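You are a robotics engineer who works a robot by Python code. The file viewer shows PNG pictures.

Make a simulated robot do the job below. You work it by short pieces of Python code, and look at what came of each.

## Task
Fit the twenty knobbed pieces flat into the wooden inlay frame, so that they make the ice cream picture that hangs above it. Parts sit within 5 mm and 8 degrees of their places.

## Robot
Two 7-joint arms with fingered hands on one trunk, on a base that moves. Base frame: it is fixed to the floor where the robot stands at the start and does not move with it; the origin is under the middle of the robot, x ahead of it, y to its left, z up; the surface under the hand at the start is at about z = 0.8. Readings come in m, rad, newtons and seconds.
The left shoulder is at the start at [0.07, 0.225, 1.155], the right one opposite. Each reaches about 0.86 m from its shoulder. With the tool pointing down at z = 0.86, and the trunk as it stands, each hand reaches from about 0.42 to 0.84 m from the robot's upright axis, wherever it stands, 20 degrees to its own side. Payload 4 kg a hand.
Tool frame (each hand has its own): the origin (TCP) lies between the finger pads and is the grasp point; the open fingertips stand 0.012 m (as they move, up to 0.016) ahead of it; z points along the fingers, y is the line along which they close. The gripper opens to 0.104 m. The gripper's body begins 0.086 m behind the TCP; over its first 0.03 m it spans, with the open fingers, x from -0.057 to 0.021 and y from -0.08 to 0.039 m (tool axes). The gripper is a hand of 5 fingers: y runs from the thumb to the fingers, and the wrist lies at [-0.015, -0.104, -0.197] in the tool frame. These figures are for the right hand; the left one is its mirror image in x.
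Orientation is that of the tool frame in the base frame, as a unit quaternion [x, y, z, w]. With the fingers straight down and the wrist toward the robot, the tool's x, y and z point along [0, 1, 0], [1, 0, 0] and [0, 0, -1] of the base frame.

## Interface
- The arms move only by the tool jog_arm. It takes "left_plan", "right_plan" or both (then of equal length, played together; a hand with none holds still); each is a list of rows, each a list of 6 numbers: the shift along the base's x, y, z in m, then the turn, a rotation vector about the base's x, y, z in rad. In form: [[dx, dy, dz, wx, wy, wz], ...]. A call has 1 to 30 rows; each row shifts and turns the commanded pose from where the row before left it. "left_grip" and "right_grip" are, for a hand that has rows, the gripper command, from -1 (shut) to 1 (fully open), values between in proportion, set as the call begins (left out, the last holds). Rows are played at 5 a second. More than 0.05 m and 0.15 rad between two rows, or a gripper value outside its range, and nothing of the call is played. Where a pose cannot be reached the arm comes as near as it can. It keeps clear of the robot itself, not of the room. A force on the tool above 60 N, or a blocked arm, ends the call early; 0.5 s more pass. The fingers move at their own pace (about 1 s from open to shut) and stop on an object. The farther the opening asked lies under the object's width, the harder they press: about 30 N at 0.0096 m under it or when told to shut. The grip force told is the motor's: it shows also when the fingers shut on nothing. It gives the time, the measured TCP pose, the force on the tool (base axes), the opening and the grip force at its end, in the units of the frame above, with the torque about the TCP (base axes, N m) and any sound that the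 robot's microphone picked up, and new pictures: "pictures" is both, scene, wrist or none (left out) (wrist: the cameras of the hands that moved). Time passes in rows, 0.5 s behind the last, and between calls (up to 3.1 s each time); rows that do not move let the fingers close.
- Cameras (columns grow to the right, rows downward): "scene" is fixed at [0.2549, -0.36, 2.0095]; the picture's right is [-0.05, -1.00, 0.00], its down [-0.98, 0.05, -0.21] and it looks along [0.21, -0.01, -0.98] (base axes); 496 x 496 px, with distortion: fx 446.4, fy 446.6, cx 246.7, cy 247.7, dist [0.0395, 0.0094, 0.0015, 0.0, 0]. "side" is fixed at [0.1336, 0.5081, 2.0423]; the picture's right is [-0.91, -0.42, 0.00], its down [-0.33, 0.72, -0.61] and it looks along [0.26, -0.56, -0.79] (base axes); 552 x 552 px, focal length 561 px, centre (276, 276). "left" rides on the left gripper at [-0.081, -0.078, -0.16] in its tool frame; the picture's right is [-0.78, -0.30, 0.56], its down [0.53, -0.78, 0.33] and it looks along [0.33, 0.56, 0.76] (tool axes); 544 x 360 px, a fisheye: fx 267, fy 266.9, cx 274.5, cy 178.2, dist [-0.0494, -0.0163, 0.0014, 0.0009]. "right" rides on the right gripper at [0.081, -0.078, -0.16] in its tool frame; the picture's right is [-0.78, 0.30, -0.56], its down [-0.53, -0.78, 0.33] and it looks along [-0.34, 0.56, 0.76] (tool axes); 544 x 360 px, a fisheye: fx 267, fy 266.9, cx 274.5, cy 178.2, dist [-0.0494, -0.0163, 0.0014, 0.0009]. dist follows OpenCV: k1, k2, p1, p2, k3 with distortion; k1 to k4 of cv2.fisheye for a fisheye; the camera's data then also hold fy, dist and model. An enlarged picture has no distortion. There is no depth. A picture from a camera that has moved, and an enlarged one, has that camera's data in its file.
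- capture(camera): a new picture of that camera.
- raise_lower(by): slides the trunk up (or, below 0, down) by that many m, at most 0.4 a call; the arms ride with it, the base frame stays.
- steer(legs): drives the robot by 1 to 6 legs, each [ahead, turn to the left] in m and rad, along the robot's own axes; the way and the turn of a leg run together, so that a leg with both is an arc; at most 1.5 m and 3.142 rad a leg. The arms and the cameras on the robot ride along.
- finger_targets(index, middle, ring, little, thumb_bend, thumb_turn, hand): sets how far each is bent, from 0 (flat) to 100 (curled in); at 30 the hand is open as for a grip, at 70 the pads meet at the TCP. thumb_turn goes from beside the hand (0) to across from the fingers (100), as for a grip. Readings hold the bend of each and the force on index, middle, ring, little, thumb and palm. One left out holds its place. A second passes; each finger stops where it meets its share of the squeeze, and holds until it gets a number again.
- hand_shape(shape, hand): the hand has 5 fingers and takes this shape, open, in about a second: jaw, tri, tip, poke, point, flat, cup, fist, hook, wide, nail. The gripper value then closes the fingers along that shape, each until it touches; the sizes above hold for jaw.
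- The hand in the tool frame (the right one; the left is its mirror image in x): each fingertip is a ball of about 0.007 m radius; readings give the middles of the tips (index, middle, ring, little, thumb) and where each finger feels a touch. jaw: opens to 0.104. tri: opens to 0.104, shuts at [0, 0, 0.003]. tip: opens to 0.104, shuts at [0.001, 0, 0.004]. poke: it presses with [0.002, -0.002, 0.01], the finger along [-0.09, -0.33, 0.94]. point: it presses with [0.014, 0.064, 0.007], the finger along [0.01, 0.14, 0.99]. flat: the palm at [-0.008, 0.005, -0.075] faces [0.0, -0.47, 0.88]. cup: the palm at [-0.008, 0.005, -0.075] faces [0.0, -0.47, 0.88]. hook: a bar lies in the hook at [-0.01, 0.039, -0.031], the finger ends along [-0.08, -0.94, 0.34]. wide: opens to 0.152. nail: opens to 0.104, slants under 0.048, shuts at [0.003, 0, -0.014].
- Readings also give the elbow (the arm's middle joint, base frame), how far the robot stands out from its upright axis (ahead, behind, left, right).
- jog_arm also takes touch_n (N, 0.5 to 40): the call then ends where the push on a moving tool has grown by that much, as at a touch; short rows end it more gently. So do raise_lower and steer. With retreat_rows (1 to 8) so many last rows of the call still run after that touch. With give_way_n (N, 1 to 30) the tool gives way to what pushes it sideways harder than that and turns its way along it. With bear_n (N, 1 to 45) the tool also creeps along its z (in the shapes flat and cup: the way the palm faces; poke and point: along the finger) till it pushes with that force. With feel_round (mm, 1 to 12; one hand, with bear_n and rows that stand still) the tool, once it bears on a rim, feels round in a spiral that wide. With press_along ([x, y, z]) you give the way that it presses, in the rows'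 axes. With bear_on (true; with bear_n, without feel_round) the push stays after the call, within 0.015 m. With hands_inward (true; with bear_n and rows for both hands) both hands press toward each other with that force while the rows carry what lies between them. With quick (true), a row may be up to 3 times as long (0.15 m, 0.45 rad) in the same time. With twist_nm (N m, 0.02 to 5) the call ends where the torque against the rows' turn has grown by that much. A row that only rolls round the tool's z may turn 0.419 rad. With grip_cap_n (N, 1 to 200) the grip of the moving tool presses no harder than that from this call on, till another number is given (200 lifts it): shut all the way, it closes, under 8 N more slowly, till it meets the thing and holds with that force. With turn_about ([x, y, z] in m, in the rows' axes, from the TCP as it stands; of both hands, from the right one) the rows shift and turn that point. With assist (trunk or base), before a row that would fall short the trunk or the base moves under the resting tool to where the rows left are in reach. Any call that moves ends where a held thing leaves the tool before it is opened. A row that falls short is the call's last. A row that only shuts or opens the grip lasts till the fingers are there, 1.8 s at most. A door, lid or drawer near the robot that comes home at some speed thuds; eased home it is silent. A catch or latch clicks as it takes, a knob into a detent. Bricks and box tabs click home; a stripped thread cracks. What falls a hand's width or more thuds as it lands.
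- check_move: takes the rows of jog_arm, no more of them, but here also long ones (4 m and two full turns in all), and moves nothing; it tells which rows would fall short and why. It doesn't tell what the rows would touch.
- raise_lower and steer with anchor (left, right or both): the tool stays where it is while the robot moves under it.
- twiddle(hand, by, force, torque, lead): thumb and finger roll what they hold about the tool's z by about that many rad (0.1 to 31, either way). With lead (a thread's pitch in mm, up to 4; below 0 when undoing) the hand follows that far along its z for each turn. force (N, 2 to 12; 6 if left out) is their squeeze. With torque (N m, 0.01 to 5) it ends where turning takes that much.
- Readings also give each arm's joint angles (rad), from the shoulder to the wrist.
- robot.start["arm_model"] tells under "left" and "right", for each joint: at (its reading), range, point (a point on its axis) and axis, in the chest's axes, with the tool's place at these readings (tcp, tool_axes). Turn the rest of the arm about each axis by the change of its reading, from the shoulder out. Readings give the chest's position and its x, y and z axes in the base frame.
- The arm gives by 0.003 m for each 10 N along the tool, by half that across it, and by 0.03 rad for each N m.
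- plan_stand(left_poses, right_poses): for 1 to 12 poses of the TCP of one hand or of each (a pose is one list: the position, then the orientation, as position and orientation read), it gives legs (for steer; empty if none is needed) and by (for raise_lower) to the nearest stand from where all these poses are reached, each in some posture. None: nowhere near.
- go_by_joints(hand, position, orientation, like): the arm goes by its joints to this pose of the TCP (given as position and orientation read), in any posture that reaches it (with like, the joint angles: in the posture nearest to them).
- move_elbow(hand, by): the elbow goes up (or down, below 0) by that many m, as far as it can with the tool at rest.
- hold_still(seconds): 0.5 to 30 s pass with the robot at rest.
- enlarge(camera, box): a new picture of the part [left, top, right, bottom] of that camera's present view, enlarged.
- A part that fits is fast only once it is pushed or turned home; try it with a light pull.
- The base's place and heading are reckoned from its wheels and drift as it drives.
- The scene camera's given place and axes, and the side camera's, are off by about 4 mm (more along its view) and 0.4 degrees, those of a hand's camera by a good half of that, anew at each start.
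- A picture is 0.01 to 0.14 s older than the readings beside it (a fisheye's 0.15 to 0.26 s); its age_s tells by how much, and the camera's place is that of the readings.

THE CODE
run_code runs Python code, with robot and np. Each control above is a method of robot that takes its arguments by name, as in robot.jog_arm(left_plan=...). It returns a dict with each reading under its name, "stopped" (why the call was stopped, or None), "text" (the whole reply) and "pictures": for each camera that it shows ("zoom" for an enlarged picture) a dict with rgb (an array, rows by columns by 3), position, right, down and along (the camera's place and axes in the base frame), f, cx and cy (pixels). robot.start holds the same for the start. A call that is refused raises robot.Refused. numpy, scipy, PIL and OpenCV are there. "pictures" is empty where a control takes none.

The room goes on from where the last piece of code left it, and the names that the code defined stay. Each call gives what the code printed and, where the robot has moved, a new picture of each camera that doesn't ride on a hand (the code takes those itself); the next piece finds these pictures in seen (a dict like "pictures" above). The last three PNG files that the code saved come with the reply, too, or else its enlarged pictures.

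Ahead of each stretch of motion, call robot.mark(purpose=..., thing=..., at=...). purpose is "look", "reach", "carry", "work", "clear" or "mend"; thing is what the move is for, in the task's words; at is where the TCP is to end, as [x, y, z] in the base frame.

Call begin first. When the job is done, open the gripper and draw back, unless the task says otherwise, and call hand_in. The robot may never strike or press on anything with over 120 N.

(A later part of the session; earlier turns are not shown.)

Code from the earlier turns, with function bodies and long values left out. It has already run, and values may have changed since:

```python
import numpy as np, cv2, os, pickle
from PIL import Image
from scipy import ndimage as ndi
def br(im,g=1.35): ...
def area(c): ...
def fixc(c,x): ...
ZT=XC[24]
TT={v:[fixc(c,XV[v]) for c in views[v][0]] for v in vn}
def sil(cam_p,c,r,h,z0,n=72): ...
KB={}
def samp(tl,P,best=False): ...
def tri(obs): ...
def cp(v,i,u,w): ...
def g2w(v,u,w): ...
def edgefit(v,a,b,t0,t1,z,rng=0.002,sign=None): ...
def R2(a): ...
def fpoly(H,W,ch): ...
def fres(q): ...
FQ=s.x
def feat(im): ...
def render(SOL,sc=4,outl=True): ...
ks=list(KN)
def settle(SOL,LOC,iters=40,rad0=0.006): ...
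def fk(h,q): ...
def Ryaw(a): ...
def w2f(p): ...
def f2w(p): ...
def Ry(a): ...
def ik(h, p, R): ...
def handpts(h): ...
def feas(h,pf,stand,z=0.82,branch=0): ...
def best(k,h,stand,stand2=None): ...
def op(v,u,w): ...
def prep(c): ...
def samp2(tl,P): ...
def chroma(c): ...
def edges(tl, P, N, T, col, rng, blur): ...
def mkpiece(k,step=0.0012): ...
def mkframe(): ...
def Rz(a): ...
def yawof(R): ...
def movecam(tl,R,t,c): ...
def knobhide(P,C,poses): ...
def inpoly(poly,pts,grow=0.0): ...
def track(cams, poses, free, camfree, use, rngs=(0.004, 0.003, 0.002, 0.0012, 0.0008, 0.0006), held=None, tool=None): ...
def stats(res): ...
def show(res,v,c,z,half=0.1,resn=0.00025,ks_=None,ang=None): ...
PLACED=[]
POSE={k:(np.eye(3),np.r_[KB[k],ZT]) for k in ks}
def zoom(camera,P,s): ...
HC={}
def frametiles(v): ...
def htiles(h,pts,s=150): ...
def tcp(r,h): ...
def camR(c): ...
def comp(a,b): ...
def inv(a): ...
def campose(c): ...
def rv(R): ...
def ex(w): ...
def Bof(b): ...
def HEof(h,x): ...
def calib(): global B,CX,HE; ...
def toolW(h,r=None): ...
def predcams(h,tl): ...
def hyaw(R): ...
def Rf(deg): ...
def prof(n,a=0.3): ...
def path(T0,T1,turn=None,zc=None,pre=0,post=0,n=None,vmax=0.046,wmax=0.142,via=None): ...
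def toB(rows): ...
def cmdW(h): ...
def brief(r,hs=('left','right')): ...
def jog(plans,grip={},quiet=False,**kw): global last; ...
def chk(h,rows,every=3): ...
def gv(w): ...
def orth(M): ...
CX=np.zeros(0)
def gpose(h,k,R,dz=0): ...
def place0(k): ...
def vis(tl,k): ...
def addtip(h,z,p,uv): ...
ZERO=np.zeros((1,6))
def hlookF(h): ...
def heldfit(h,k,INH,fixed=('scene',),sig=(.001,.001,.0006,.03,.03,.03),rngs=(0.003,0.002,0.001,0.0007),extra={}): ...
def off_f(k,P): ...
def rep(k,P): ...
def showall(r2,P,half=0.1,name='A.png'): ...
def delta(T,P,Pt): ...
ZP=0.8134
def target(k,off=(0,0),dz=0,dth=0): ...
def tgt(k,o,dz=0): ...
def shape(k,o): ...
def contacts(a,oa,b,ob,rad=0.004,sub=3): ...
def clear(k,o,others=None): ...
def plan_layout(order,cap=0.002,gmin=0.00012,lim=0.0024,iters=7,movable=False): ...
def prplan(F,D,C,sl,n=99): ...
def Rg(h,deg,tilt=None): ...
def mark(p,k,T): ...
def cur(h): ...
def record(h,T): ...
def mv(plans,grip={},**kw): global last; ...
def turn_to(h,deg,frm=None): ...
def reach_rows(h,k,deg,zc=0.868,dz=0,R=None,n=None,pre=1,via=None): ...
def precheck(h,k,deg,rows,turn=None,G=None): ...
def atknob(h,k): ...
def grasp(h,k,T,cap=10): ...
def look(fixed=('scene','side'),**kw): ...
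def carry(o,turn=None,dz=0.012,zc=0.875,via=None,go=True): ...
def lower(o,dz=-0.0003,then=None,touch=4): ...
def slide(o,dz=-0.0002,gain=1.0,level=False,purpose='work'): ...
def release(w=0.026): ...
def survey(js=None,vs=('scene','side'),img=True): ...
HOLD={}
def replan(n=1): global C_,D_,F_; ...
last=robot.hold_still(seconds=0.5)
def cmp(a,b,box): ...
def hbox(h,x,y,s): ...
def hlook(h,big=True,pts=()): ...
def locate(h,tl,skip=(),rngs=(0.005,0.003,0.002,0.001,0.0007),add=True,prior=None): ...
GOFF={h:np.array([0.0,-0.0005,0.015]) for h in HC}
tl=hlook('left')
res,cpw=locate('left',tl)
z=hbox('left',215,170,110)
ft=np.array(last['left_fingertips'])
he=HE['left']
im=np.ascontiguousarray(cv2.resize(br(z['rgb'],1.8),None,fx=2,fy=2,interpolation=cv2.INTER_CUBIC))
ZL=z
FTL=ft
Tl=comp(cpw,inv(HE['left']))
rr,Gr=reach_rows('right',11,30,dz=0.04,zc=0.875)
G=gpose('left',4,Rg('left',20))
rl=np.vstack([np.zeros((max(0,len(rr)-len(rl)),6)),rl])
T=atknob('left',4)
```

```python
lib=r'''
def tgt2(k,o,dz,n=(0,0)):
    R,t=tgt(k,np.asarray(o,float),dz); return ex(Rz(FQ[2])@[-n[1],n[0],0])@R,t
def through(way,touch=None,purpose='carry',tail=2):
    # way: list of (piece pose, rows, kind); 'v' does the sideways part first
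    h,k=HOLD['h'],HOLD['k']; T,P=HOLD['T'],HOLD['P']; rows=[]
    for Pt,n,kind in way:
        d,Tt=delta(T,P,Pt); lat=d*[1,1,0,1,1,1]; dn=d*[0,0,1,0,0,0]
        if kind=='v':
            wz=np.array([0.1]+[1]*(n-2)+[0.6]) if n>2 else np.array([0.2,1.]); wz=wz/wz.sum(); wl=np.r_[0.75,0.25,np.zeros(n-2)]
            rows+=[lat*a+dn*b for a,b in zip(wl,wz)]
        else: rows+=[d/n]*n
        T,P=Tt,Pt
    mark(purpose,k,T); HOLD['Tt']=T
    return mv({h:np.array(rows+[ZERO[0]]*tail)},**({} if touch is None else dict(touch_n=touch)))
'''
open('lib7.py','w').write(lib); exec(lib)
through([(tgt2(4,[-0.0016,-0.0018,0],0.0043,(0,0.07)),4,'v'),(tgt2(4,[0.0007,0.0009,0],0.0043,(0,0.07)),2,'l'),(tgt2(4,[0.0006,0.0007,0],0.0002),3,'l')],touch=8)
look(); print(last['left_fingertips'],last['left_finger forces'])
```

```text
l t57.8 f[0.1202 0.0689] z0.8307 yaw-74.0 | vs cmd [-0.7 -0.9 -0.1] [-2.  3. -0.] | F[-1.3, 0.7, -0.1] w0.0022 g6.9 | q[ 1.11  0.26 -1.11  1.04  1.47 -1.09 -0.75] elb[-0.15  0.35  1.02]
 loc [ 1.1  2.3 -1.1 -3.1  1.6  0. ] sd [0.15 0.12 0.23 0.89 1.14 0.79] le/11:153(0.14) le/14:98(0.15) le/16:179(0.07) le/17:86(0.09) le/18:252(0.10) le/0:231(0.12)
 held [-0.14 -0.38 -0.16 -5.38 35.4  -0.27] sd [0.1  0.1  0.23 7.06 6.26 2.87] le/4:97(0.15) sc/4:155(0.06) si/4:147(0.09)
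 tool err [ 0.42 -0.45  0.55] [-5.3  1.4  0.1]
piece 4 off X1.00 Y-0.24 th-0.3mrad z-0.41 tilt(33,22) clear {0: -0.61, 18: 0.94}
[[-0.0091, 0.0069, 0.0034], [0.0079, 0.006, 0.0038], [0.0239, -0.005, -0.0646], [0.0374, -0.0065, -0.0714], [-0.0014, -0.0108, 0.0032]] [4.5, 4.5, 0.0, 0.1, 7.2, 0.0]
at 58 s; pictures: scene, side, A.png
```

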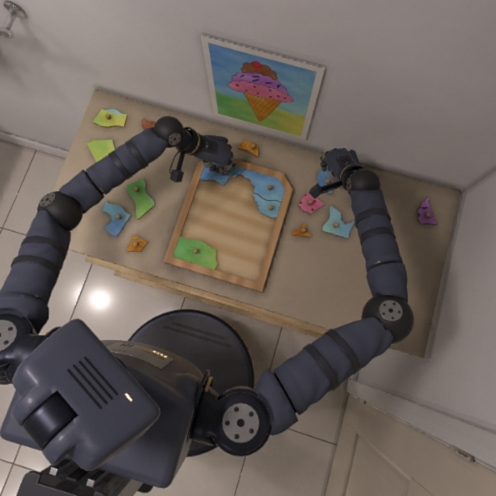

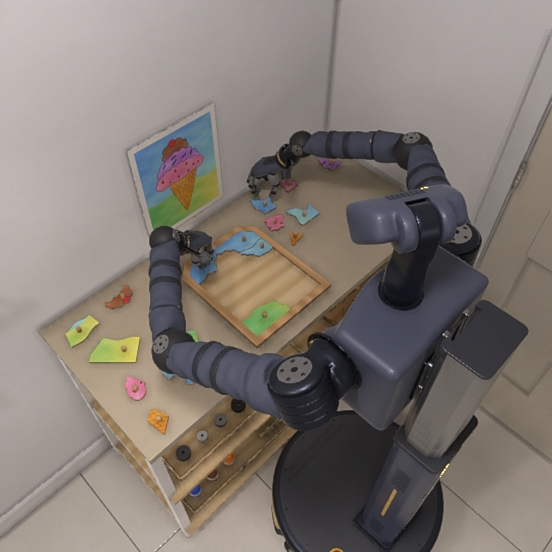

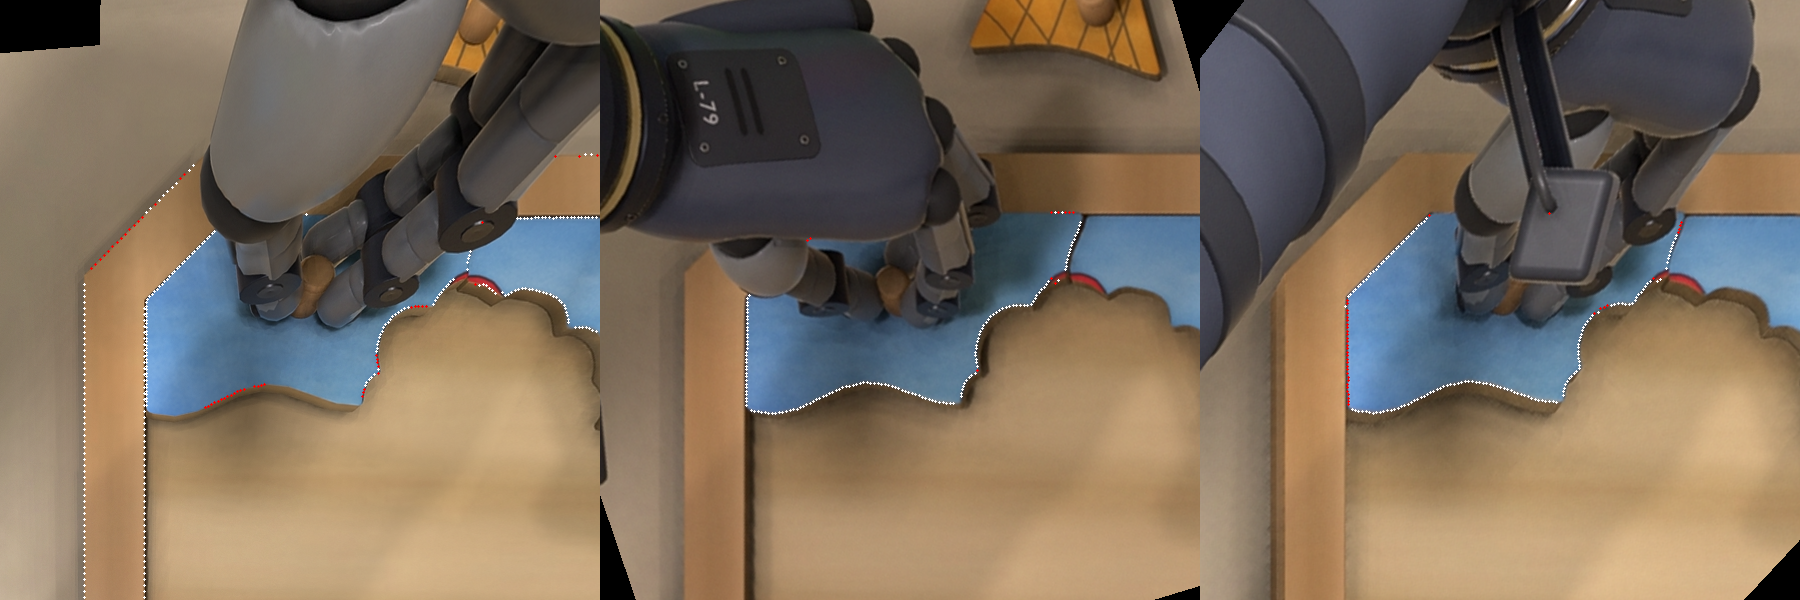

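```python
GOFF['left']=np.array([0.0003,0.0,0.015])
release()
def goto(h,k,deg,turn=None,sv=None,w=0.028,**kw):
    rows,G=reach_rows(h,k,deg,**kw); c=chk(h,rows); precheck(h,k,deg,rows,turn,G)
    assert c.startswith('every'),c
    mark('reach',k,G); mv({h:np.vstack([rows,ZERO,ZERO])},{h:gv(w)})
    T=atknob(h,k); survey(sv); return T
T=goto('left',6,-115)
```

```text
check 6 every row is in reach
 l t62.1 f[0.0067 0.2806] z0.8190 yaw-115.0 | vs cmd [ 1.7 -1.3 -1.4] [-6.  9.  0.] | F[-0.2, -0.2, 0.2] w0.0256 g0.2 | q[ 1.    0.72 -1.04  1.27  1.8  -1.57 -1.58] elb[-0.22  0.49  1.02]
 loc [ 0.7  1.9 -0.3 -0.3 -1.3 -3.2] sd [0.06 0.05 0.1  0.72 0.99 0.31] le/3:100(0.02) le/5:51(0.03) le/6:158(0.07) le/7:231(0.06) le/9:80(0.17) le/19:192(0.06) le/0:325(0.09)
 knob in tool [-1.   1.8 14.4]
  piece 18 off X0.32 Y-0.40 th-1.9mrad z-0.77 tilt(1,-0) chg [ 0.3 -0.1 -1.2] sd [0.09 0.09 0.15 2.17] 
  piece 16 off X-0.62 Y-0.31 th13.4mrad z-0.92 tilt(-6,1) chg [ 0.2 -0.  -1.9] sd [0.08 0.13 0.18 3.42] 
  piece 19 off X0.26 Y0.25 th-9.3mrad z-1.20 tilt(8,-9) chg [ 0.2  0.2 -4.9] sd [0.08 0.1  0.2  2.36] 
  piece 4 off X0.85 Y-0.14 th-0.9mrad z-1.04 tilt(2,1) chg [-0.2  0.1 -0.6] sd [0.1  0.09 0.18 1.9 ]
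at 62 s; pictures: scene, side, B.png
```

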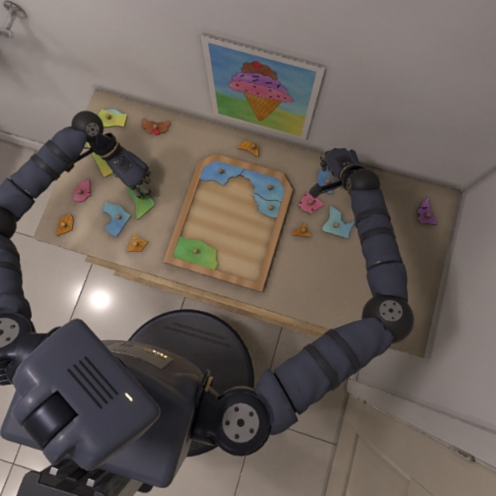

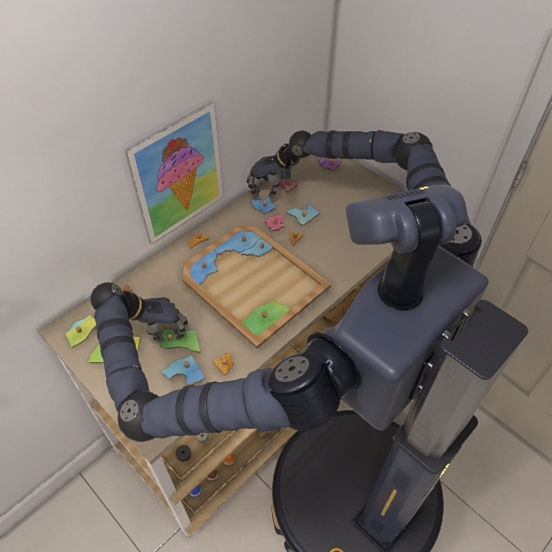

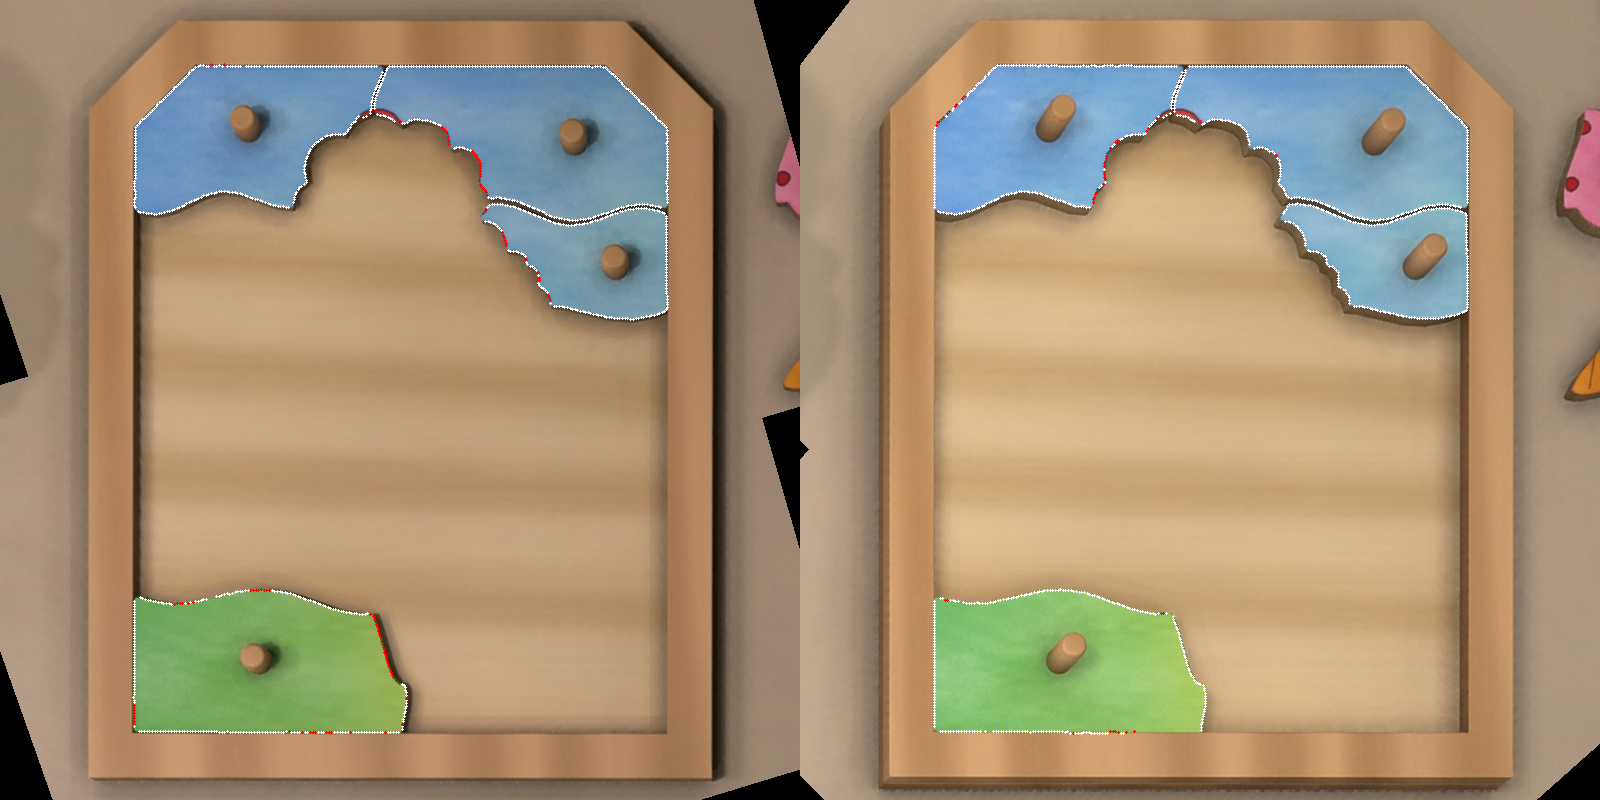

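```python
src=open('lib6.py').read(); a=src.index('def survey')
src=src[:a]+'''def survey(js=None,vs=('scene','side'),img=True):
    js=js or PLACED; cams={v:frametiles(v) for v in vs}
    r0=track(cams,POSE,{0:[.002,.002,1e-6,1e-6,1e-6,.01]},{},{v:[0] for v in vs},rngs=(0.002,0.001,0.0006)); d=r0['d'][0]
    print('  frame chg',np.round(np.r_[d[:2]@R2(FQ[2]),d[5]]*1e3,2),stats(r0))
    if r0['sd'][0][:2].max()<0.0002:
        D=comp(r0['poses'][0],inv(POSE[0])); POSE[0]=r0['poses'][0]; FQ[:2]=POSE[0][1][:2]; FQ[2]=yawof(POSE[0][0])
        if np.linalg.norm(d[:2])>0.0003 and len(js)<len(PLACED): print('  frame moved: survey all'); js=PLACED
    r=track(cams,POSE,{j:[.001,.001,.0005,.01,.01,.02] for j in js},{},{v:js for v in vs},rngs=(0.002,0.0015,0.001,0.0006))
    for j in js:
        P=r['poses'][j]; sd=r['sd'][j]; ok=max(sd[:2])<0.00025 and sd[5]<0.009; ch=off_f(j,P)-off_f(j,POSE[j])
        if j==PLACED[-1] or not ok or abs(ch[:2]).max()>0.00025 or abs(ch[2])>0.006 or abs(P[1][2]-ZP)>0.0007: print(' ',rep(j,P),'chg',np.round(ch*1e3,1),'sd',np.round(sd[[0,1,2,5]]*1e3,2),'' if ok else 'UNSEEN')
        if ok: POSE[j]=(Rz(yawof(P[0])),np.r_[P[1][:2],ZP])
    print('  offs',{j:np.round(off_f(j,POSE[j])*1e3,1).tolist() for j in PLACED})
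    if img: Image.fromarray(np.hstack([show(r,v,FQ[:2],ZP,0.18,0.00045) for v in vs])).save('B.png')
    return r
'''
open('lib6.py','w').write(src); exec(src)
survey(img=False); replan()
grasp('left',6,T,cap=7); print(last['left_fingertips'])
if carry(D_[6],dz=0.014): look()
def inh(): h=HOLD['h']; print('in hand',np.round(HOLD['INH'][1]*1e3,1),np.round(HOLD['INH'][0][:,2]*1e3),[last[h+'_fingertips'][i] for i in(0,1,4)])
inh()
```

```text
frame chg [ 0.24 -0.02 -1.19] sc/0:617(0.10) si/0:725(0.07)
  piece 4 off X0.52 Y0.03 th0.3mrad z-1.03 tilt(2,2) chg [-0.  0. -0.] sd [0.1  0.09 0.18 1.89] 
  offs {18: [0.2, -0.2, -0.7], 16: [-0.7, -0.2, 14.5], 19: [-0.1, 0.1, -8.4], 4: [0.5, 0.0, 0.3]}
 6 final [-0.4  0.3 -5.3] drop [ 1.6 -1.6 -5.3] clear 2.00
 clearances {6: 2.0, 3: 0.7, 1: 2.0, 11: 2.0, 15: 0.7, 7: 1.2, 17: 2.0, 2: 1.1, 10: 2.0, 20: 2.0, 13: 2.0, 9: 2.0, 8: 1.6, 5: 1.1, 12: 1.2, 14: 1.1} slack 0.00
 l t64.0 f[0.004  0.2797] z0.8189 yaw-114.9 | vs cmd [ 1.2 -1.1 -1.5] [-6.  7.  0.] | F[1.0, -0.3, -0.7] w0.0032 g7.1 | q[ 1.    0.72 -1.04  1.29  1.8  -1.57 -1.57] elb[-0.23  0.49  1.02]
 fingers [3.6, 4.5, 0.0, 0.1, 6.5, 0.1]
 loc [-0.8  0.4 -0.   0.5 -0.4  1.6] sd [0.06 0.05 0.12 0.52 0.91 0.3 ] le/3:96(0.05) le/5:49(0.03) le/7:227(0.07) le/9:99(0.18) le/19:194(0.13) le/0:352(0.06)
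 piece moved [ 0.1 -1.3  0.  -4.   3.4 24.1] le/6:157(0.06) in tool [ 2.   0.9 14.4]
[[-0.0095, 0.0049, 0.004], [0.009, 0.0078, 0.0039], [0.0245, -0.0064, -0.0616], [0.036, -0.0086, -0.0667], [-0.0002, -0.0112, 0.0032]]
11 every row is in reach
 l t66.7 f[-0.066   0.0898] z0.8418 yaw-66.8 | vs cmd [ 0.1 -3.2 -0.3] [ 3. -2.  0.] | F[0.7, 0.2, 0.4] w0.0037 g6.8 | q[ 0.9   0.66 -1.15  2.    1.08 -1.1  -0.  ] elb[-0.23  0.47  0.99]
 fingers [3.8, 5.3, 0.1, 0.0, 6.3, 0.2]
 loc [-0.2  2.6  1.1  6.1  1.3 -0.6] sd [0.07 0.06 0.19 1.   1.02 0.39] le/16:136(0.07) le/18:113(0.03) le/19:259(0.10) le/0:461(0.04)
 held [ 0.04 -0.1  -0.09 16.96 -8.43 30.31] sd [0.19 0.13 0.4  5.76 8.1  3.25] le/6:146(0.06) sc/6:115(0.13) si/6:115(0.15)
 tool err [-1.32 -2.67  1.32] [10.1  3.5 -2.1]
piece 6 off X0.25 Y-4.16 th23.0mrad z14.22 tilt(2,-29) clear {0: 4.1, 19: 0.04}
in hand [ 2.   1.  14.4] [   -9.    30. -1000.] [[-0.0087, 0.0053, 0.004], [0.009, 0.0078, 0.0039], [-0.0002, -0.0112, 0.0032]]
at 67 s; pictures: scene, side, C.png, A.png
```

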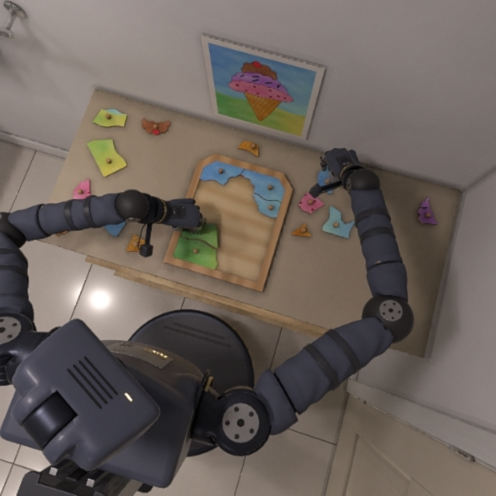

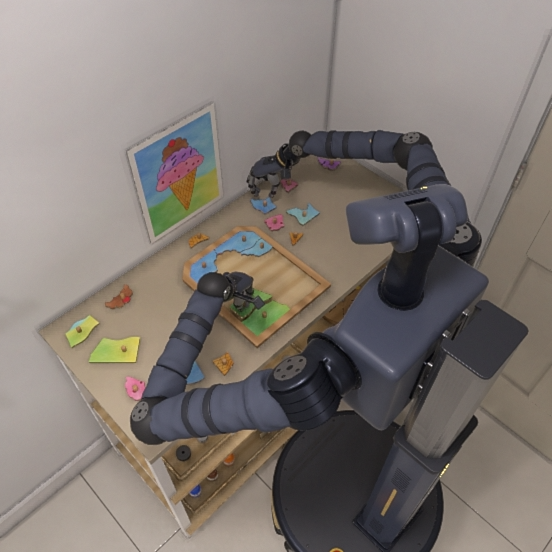

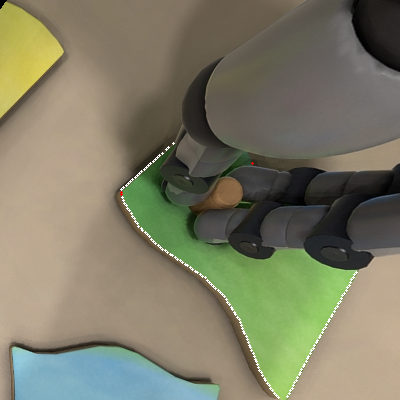

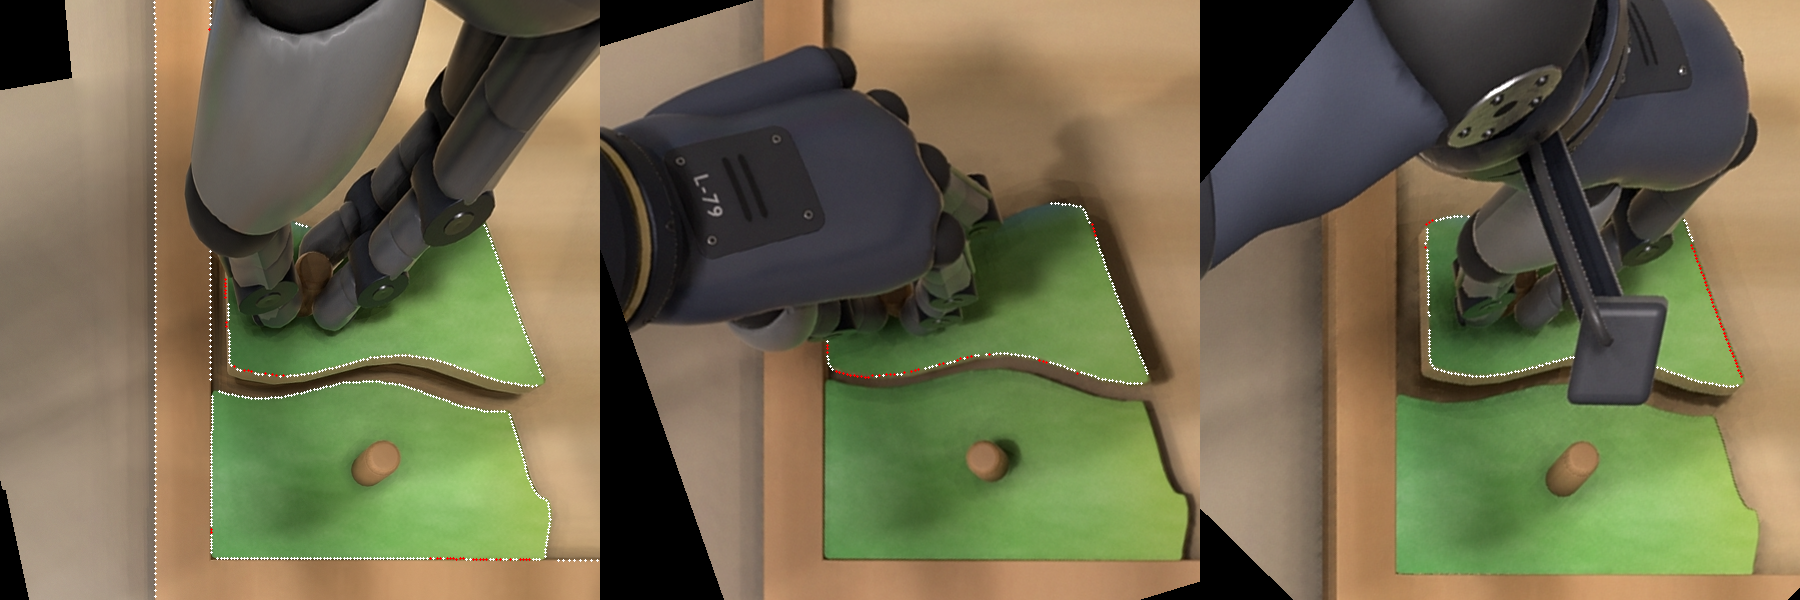

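```python
through([(tgt2(6,D_[6]+[0.0003,0,0.005],0.0004),4,'v'),(tgt2(6,[-0.0009,0.0004,-0.002],0.0003),2,'l')],touch=8)
look(); inh()
```

```text
l t68.5 f[-0.0672  0.0973] z0.8278 yaw-68.3 | vs cmd [ 0.9 -1.   0.6] [-4. -2. -1.] | F[-0.9, -1.7, -0.2] w0.0029 g6.5 | q[ 0.86  0.69 -1.15  1.98  1.11 -1.03 -0.08] elb[-0.24  0.48  0.99]
 loc [ 0.5  1.3  0.6  3.2  0.1 -0.3] sd [0.07 0.1  0.26 1.23 0.92 0.47] le/16:151(0.07) le/18:131(0.02) le/19:169(0.13) le/0:384(0.07)
 held [  0.22  -0.5    0.38  -5.03 -14.7   -2.06] sd [0.12 0.11 0.3  4.3  6.76 2.77] le/6:145(0.05) sc/6:130(0.07) si/6:100(0.17)
 tool err [0.86 0.63 0.58] [-2.8 -1.   2.1]
piece 6 off X0.36 Y0.60 th-1.9mrad z0.27 tilt(-17,2) clear {0: -0.2, 19: 0.75}
in hand [ 2.2  1.5 14.1] [ -24.   24. -999.] [[-0.0087, 0.0053, 0.004], [0.01, 0.0076, 0.0036], [-0.0005, -0.0098, 0.0022]]
at 69 s; pictures: scene, side, A.png
```

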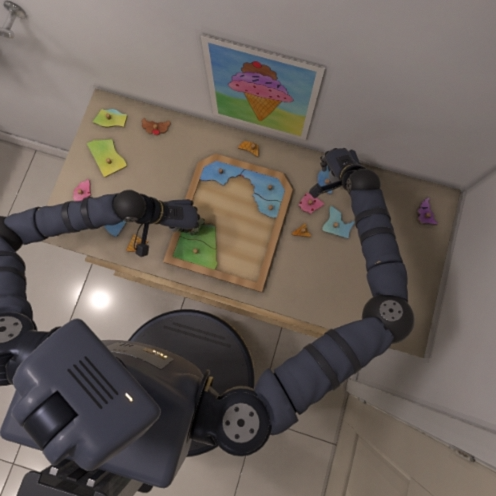

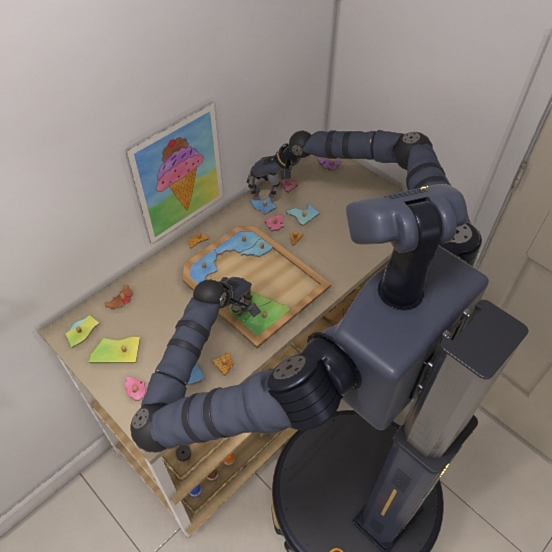

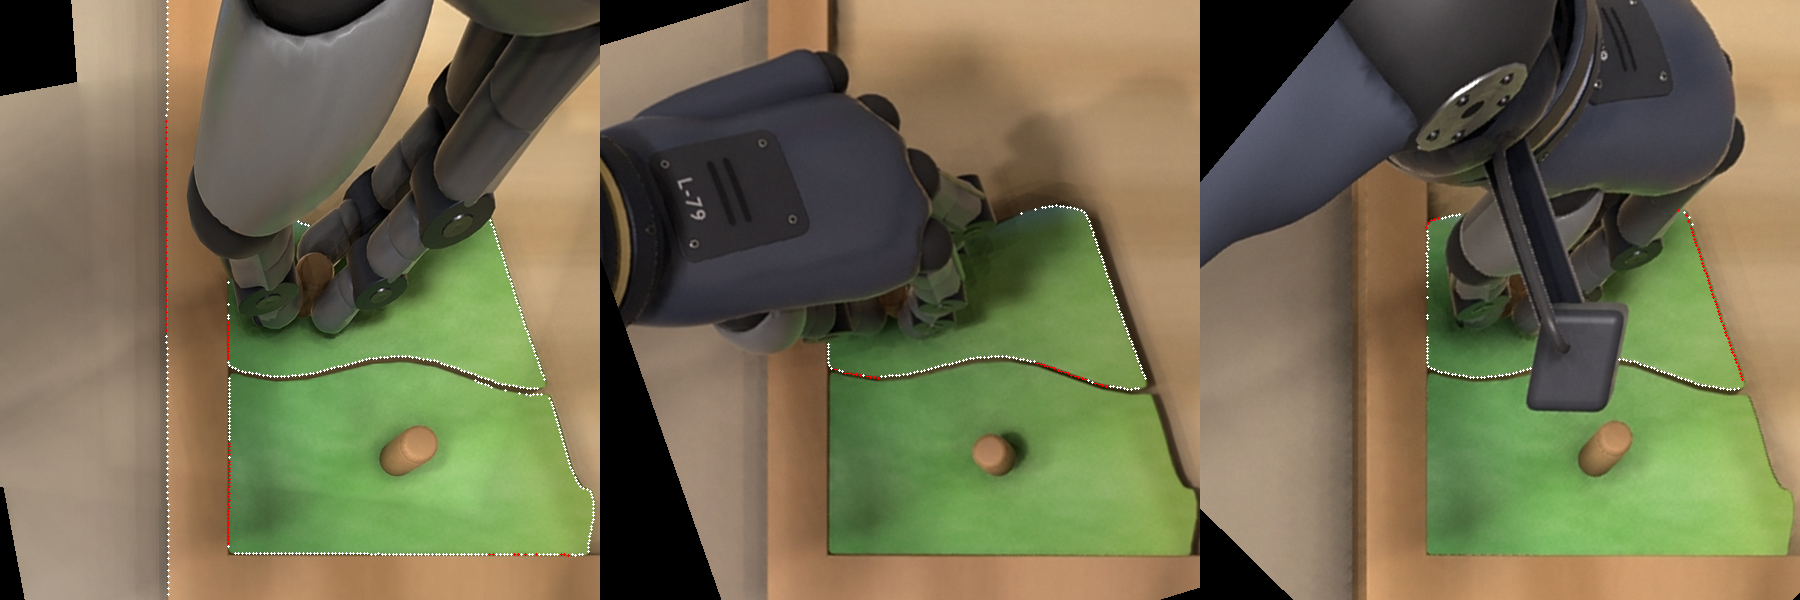

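```python
src=open('lib7.py').read().replace("def through(way,touch=None,purpose='carry',tail=2):","def through(way,touch=None,purpose='carry',tail=2,**kw):").replace("**({} if touch is None else dict(touch_n=touch)))","**({} if touch is None else dict(touch_n=touch)),**kw)")
src+=r'''
def relook():
    h,k=HOLD['h'],HOLD['k']; HOLD['INH']=comp(inv(HOLD['T']),POSE[k])
    T,P,r2=heldfit(h,k,HOLD['INH'],fixed=('scene','side'),sig=(.002,.002,.0003,.005,.005,.03)); record(h,T)
    HOLD.update(T=T,P=P,INH=comp(inv(T),P),r2=r2); POSE[k]=(Rz(yawof(P[0])),np.r_[P[1][:2],ZP]); print(rep(k,P),'clear',clear(k,off_f(k,P))); showall(r2,P,0.1)
'''
open('lib7.py','w').write(src); exec(src)
through([(tgt2(6,[-0.0012,0.0001,-0.002],-0.0001),2,'l')],purpose='work',grip_cap_n=2.5)
look(); inh(); print(last['left_finger forces'])
release(); relook()
```

```text
l t69.8 f[-0.0696  0.0963] z0.8263 yaw-68.3 | vs cmd [-0.3 -1.   0.4] [ 0. -2. -1.] | F[0.8, -0.7, 1.4] w0.0017 g2.1 | q[ 0.86  0.68 -1.15  1.98  1.12 -1.04 -0.08] elb[-0.24  0.47  0.99]
 loc [ 0.2  0.1  1.6  3.3 -0.7 -2.2] sd [0.08 0.08 0.29 1.36 0.9  0.53] le/16:154(0.07) le/18:140(0.03) le/19:115(0.19) le/0:394(0.05)
 held [0.   0.53 0.08 3.38 3.77 1.59] sd [0.31 0.16 0.44 6.61 8.53 5.09] le/6:93(0.14) sc/6:71(0.06) si/6:53(0.17)
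 tool err [-0.22 -0.06  0.64] [ 3.2  1.2 -0.6]
piece 6 off X-1.62 Y0.58 th-1.0mrad z-0.39 tilt(6,-5) clear {0: -0.18, 19: -1.16}
in hand [ 2.2  1.  14. ] [ -20.   28. -999.] [[-0.0088, 0.0056, 0.005], [0.0091, 0.0086, 0.0037], [-0.0005, -0.0108, 0.0025]]
[1.9, 3.6, 0.1, 0.0, 2.7, 0.0]
 loc [ 1.5  1.1  0.5  3.8 -1.7 -1.1] sd [0.09 0.09 0.29 1.37 0.91 0.55] le/16:154(0.07) le/18:140(0.02) le/19:119(0.20) le/0:388(0.06)
 held [ 0.34 -0.2   0.02 -0.28  0.46  2.95] sd [0.27 0.15 0.23 3.6  4.32 4.49] le/6:115(0.04) sc/6:60(0.05) si/6:29(0.25)
piece 6 off X-1.23 Y0.81 th1.9mrad z-0.69 tilt(0,-1) clear {0: -0.44, 19: -0.9}
at 71 s; pictures: scene, side, A.png
```

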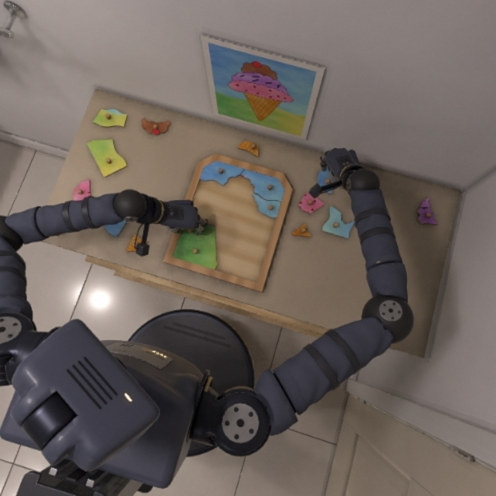

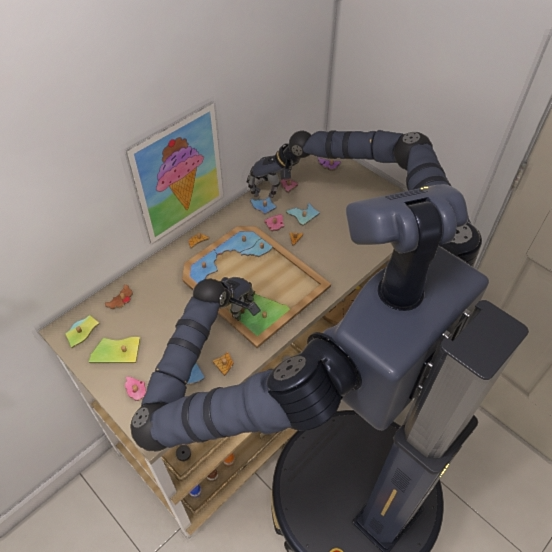

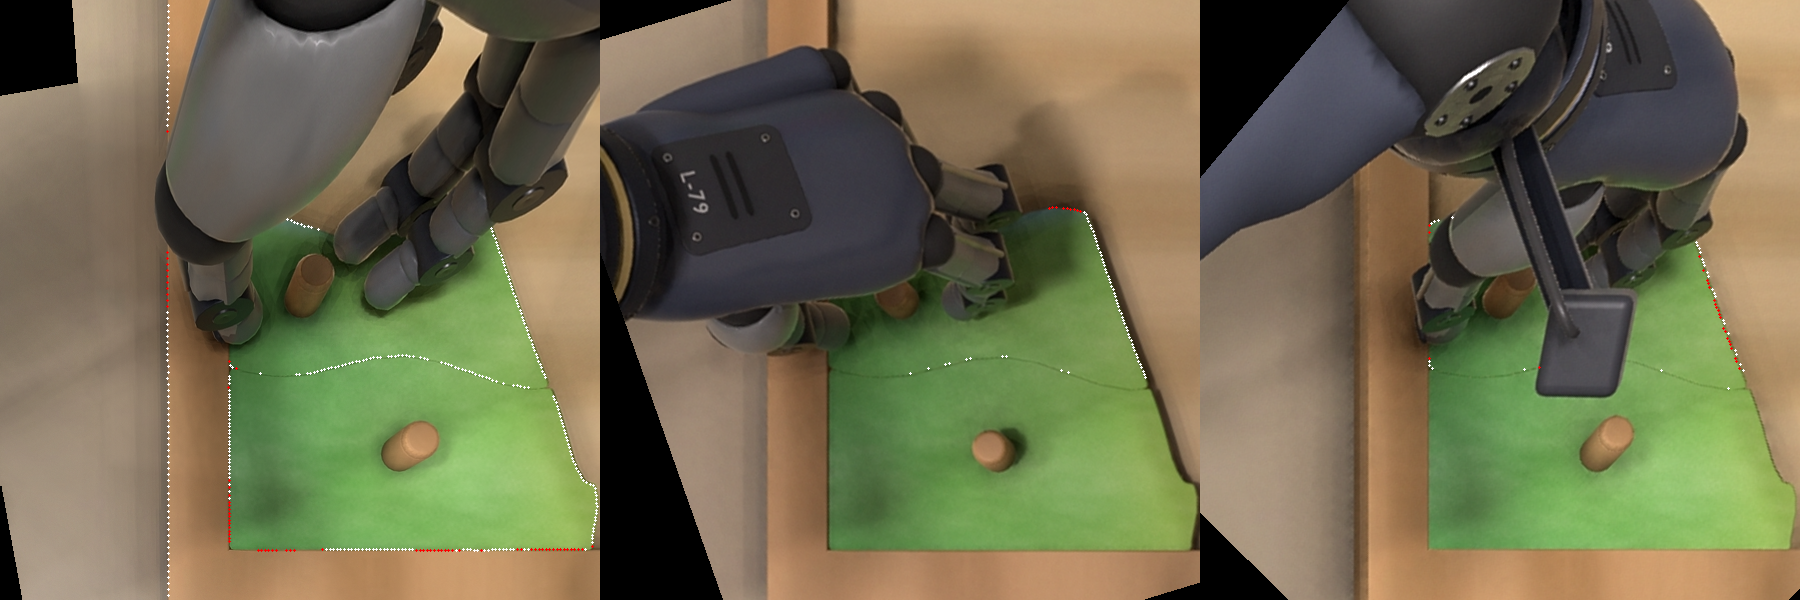

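```python
T=goto('left',3,-85)
```

```text
check 3 every row is in reach
 l t74.3 f[0.0618 0.384 ] z0.8190 yaw-85.0 | vs cmd [ 1.6 -1.2 -1.4] [-2.  1.  0.] | F[0.7, -0.2, 0.3] w0.0264 g0.0 | q[ 1.    0.82 -0.96  1.06  1.81 -1.41 -1.43] elb[-0.24  0.51  1.04]
 loc [ 0.4  1.1 -0.2 -1.3  0.3 -3. ] sd [0.07 0.06 0.08 0.42 0.76 0.36] le/1:50(0.06) le/3:204(0.03) le/4:171(0.05) le/5:135(0.18) le/6:12(0.42) le/7:227(0.07) le/9:35(0.28) le/0:195(0.20)
 knob in tool [-0.3  0.2 14.8]
  frame chg [-0.06  0.16 -0.34] sc/0:591(0.10) si/0:720(0.06)
  piece 19 off X0.08 Y0.07 th-1.8mrad z-1.41 tilt(2,-11) chg [0.1 0.1 6.2] sd [0.18 0.11 0.22 3.5 ] 
  piece 6 off X-1.56 Y0.52 th-0.6mrad z-1.19 tilt(0,-5) chg [-0.4 -0.1 -2.8] sd [0.15 0.09 0.3  2.68] 
  offs {18: [0.2, -0.2, -0.7], 16: [-0.7, -0.3, 15.7], 19: [0.1, 0.1, -1.8], 4: [0.5, 0.0, 0.1], 6: [-1.6, 0.5, -0.6]}
at 74 s; pictures: scene, side, B.png
```

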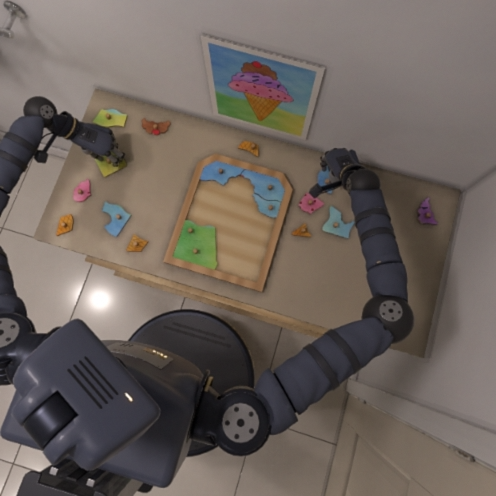

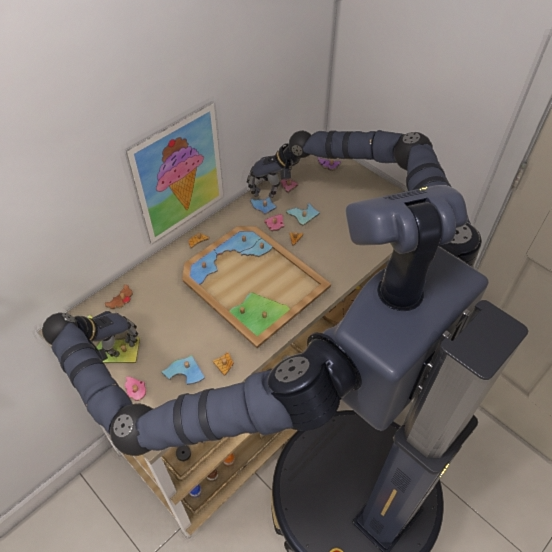

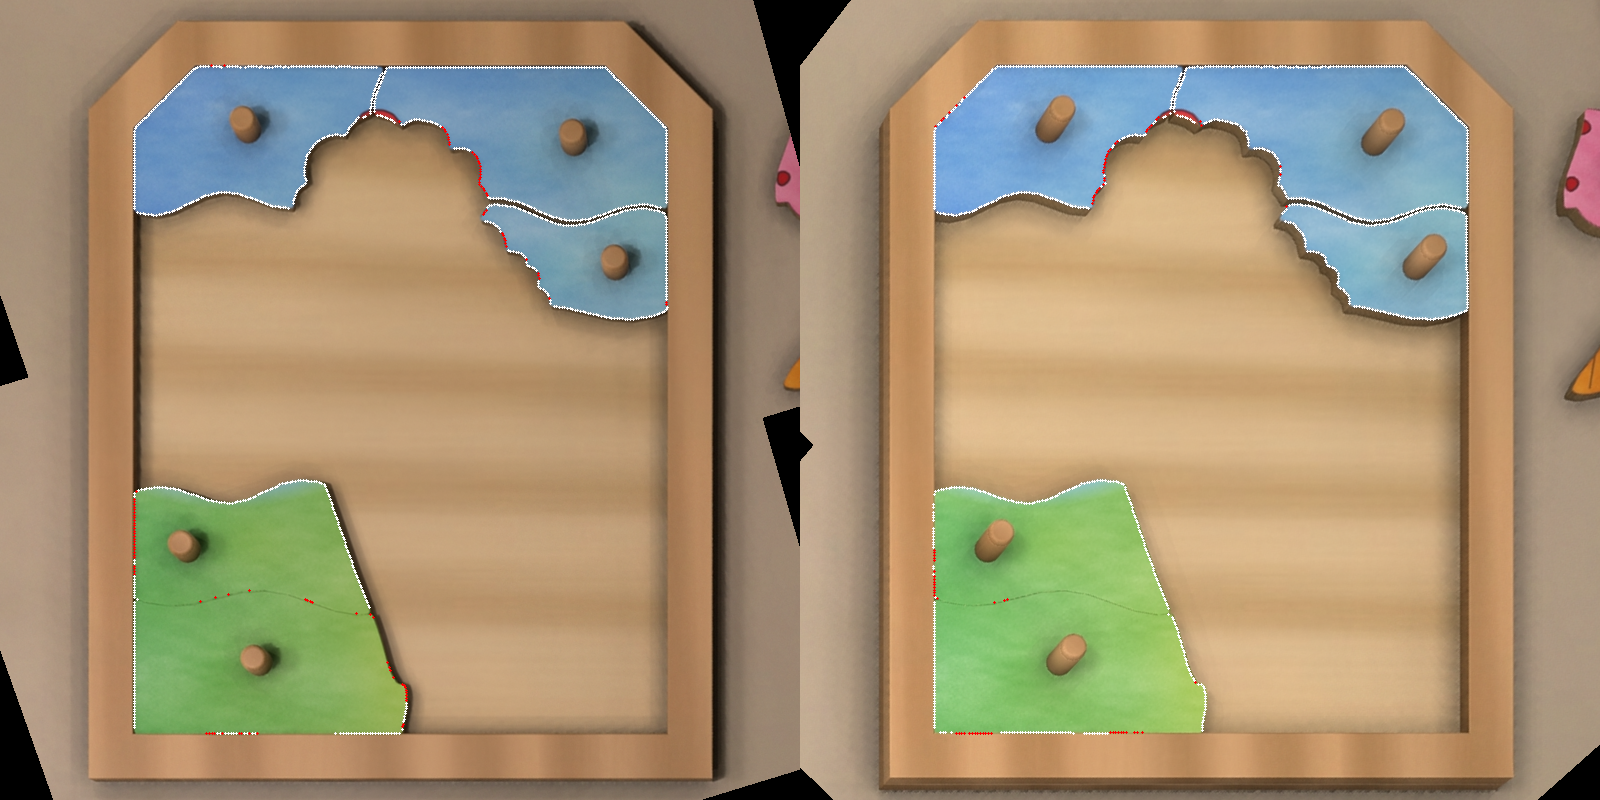

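```python
lib=r'''
from scipy.optimize import minimize
def knob2(cams,c0,z0,r=0.0059,h=0.0140,rng=0.0015):
    data=[]
    for v,tl in cams.items():
        n=260; res=0.0002; o=np.array([c0[0]+0.026,c0[1]+0.026,z0]); u,w=np.meshgrid(np.arange(n),np.arange(n))
        im,ok=samp2(tl,o+np.stack([-w*res,-u*res,0*u],-1))
        P,N=sil(tl[0]['position'],c0[:2],r*0.5,h,z0); col=np.median(im[np.round((o[0]-P[:,0])/res).astype(int).clip(0,n-1),np.round((o[1]-P[:,1])/res).astype(int).clip(0,n-1)],0); ch=chroma(col)
        if not(0.15<ch[0]<0.6 and -0.7<ch[1]<-0.15 and col.mean()>35): continue
        f=np.log(im.clip(0)+15); f=np.dstack([(f[...,0]-f[...,1])*2,(f[...,1]-f[...,2])*1.5,f.mean(2)*0.7])
        data.append((tl[0]['position'],o,[ndi.gaussian_filter(f[...,i],1.3,order=(0,1)) for i in range(3)],[ndi.gaussian_filter(f[...,i],1.3,order=(1,0)) for i in range(3)]))
    if not data: return None,0
    def score(c):
        t=0
        for p,o,gx,gy in data:
            P,N=sil(p,c,r,h,z0); u=(o[1]-P[:,1])/0.0002; w=(o[0]-P[:,0])/0.0002
            g=np.stack([ndi.map_coordinates(gx[i],[w,u],order=1)*-N[:,1]+ndi.map_coordinates(gy[i],[w,u],order=1)*-N[:,0] for i in range(3)],1)
            t+=np.sqrt(np.linalg.norm(g,axis=1)).mean()
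        return t
    g=np.arange(-rng,rng+1e-6,0.0005); b=max(((score(c0[:2]+[a,b]),a,b) for a in g for b in g)); c=c0[:2]+b[1:]
    s=minimize(lambda q:-score(c+q*1e-3),np.zeros(2),method='Nelder-Mead',options=dict(initial_simplex=np.vstack([np.zeros(2),np.eye(2)*0.3]),xatol=0.02,fatol=1e-4))
    return c+s.x*1e-3,len(data)
'''
open('lib8.py','w').write(lib); exec(lib)
print({k:np.round((knob2({v:TT[v] for v in['scene','side']},np.r_[KB[k],ZT],ZT)[0]-KB[k])*1e3,2).tolist() for k in ks if k not in(5,)})
src=open('lib6.py').read()
src=src.replace("    r=track(cams,POSE,{j:[.001,.001,.0005,.01,.01,.02] for j in js}","    ps=dict(POSE); sg={}\n    for j in js:\n        c,n=knob2(cams,POSE[j][1],ZP,rng=0.002); sg[j]=0.001\n        if n: ps[j]=(POSE[j][0],np.r_[c,ZP]); sg[j]=0.00006 if n==2 else 0.00012\n    r=track(cams,ps,{j:[sg[j],sg[j],.0005,.01,.01,.02] for j in js}")
open('lib6.py','w').write(src); exec(src)
survey(img=False)
grasp('left',3,T,cap=7)
if carry(np.array([0.002,0.002,0]),dz=0.014): look()
inh()
```

```text
{1: [0.08, -0.04], 2: [0.21, -0.01], 3: [0.08, -0.04], 4: [0.14, -0.06], 6: [0.14, -0.07], 7: [0.17, 0.12], 8: [0.08, 0.15], 9: [-0.01, -0.15], 10: [0.1, -0.1], 11: [0.11, -0.14], 12: [0.14, -0.2], 13: [0.15, -0.29], 14: [0.11, -0.11], 15: [0.07, -0.12], 16: [0.07, -0.11], 17: [0.11, -0.13], 18: [0.06, -0.09], 19: [0.05, -0.15], 20: [0.04, -0.18]}
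  frame chg [0.   0.   0.01] sc/0:594(0.10) si/0:717(0.06)
  piece 18 off X0.50 Y-0.55 th1.7mrad z-1.25 tilt(-1,-2) chg [ 0.3 -0.3  2.4] sd [0.05 0.05 0.1  2.15] 
  piece 19 off X-0.31 Y0.26 th-6.8mrad z-1.02 tilt(4,-11) chg [-0.4  0.2 -5. ] sd [0.06 0.05 0.19 3.93] 
  piece 4 off X0.85 Y0.07 th2.3mrad z-1.51 tilt(1,-1) chg [0.4 0.1 2.2] sd [0.05 0.05 0.12 2.93] 
  piece 6 off X-1.36 Y0.46 th-3.3mrad z-1.42 tilt(3,-3) chg [ 0.2 -0.1 -2.7] sd [0.06 0.05 0.25 2.25] 
  offs {18: [0.5, -0.6, 1.7], 16: [-0.6, -0.4, 17.6], 19: [-0.3, 0.3, -6.8], 4: [0.9, 0.1, 2.3], 6: [-1.4, 0.5, -3.3]}
 l t76.0 f[0.0619 0.3838] z0.8186 yaw-85.0 | vs cmd [ 1.7 -1.3 -1.8] [-2.  1.  0.] | F[1.1, -0.2, -0.8] w0.0044 g6.9 | q[ 1.    0.82 -0.96  1.06  1.81 -1.41 -1.43] elb[-0.24  0.51  1.04]
 fingers [4.3, 2.9, 0.0, 0.0, 5.3, 0.0]
 loc [ 0.3  0.1 -0.3  0.1  0.1  1.1] sd [0.07 0.08 0.11 0.46 0.67 0.37] le/1:40(0.07) le/4:172(0.05) le/5:118(0.18) le/6:80(0.13) le/7:222(0.05) le/9:42(0.22) le/0:146(0.13)
 piece moved [ -1.   -2.5   0.2  10.9 -15.2 -30.9] le/3:214(0.03) in tool [-0.9  3.  14.3]
16 every row is in reach
 l t79.8 f[-0.1178 -0.0849] z0.8429 yaw-39.1 | vs cmd [-1.8 -2.8  0.9] [-0.  3. -4.] | F[0.5, -0.5, 0.8] w0.0043 g4.8 | q[ 0.89  0.1  -1.37  1.94  0.42 -1.47  0.91] elb[-0.19  0.3   0.95]
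 fingers [5.4, 3.4, 0.1, 0.1, 3.9, 0.0]
 loc [ 1.9  0.2 -1.  -2.  -0.8 -0. ] sd [0.13 0.1  0.21 0.85 1.82 0.52] le/6:67(0.04) le/14:112(0.12) le/15:230(0.05) le/17:86(0.13) le/19:24(0.17) le/0:158(0.04)
 held [ -0.45   0.56  -0.25  -7.05  39.63 -31.88] sd [0.28 0.2  0.46 6.25 7.98 3.3 ] le/3:155(0.02) sc/3:0(0.60) si/3:39(0.09)
 tool err [-1.37 -3.91  0.48] [ 1.4  2.4 -3. ]
piece 3 off X-0.03 Y-1.53 th-35.2mrad z13.22 tilt(37,18) clear {0: -2.39, 19: 1.3}
in hand [-1.   2.3 14.5] [  24.   44. -999.] [[-0.0088, 0.0113, 0.0036], [0.0083, 0.0053, 0.003], [0.0004, -0.0093, 0.0028]]
at 80 s; pictures: scene, side, C.png, A.png
```

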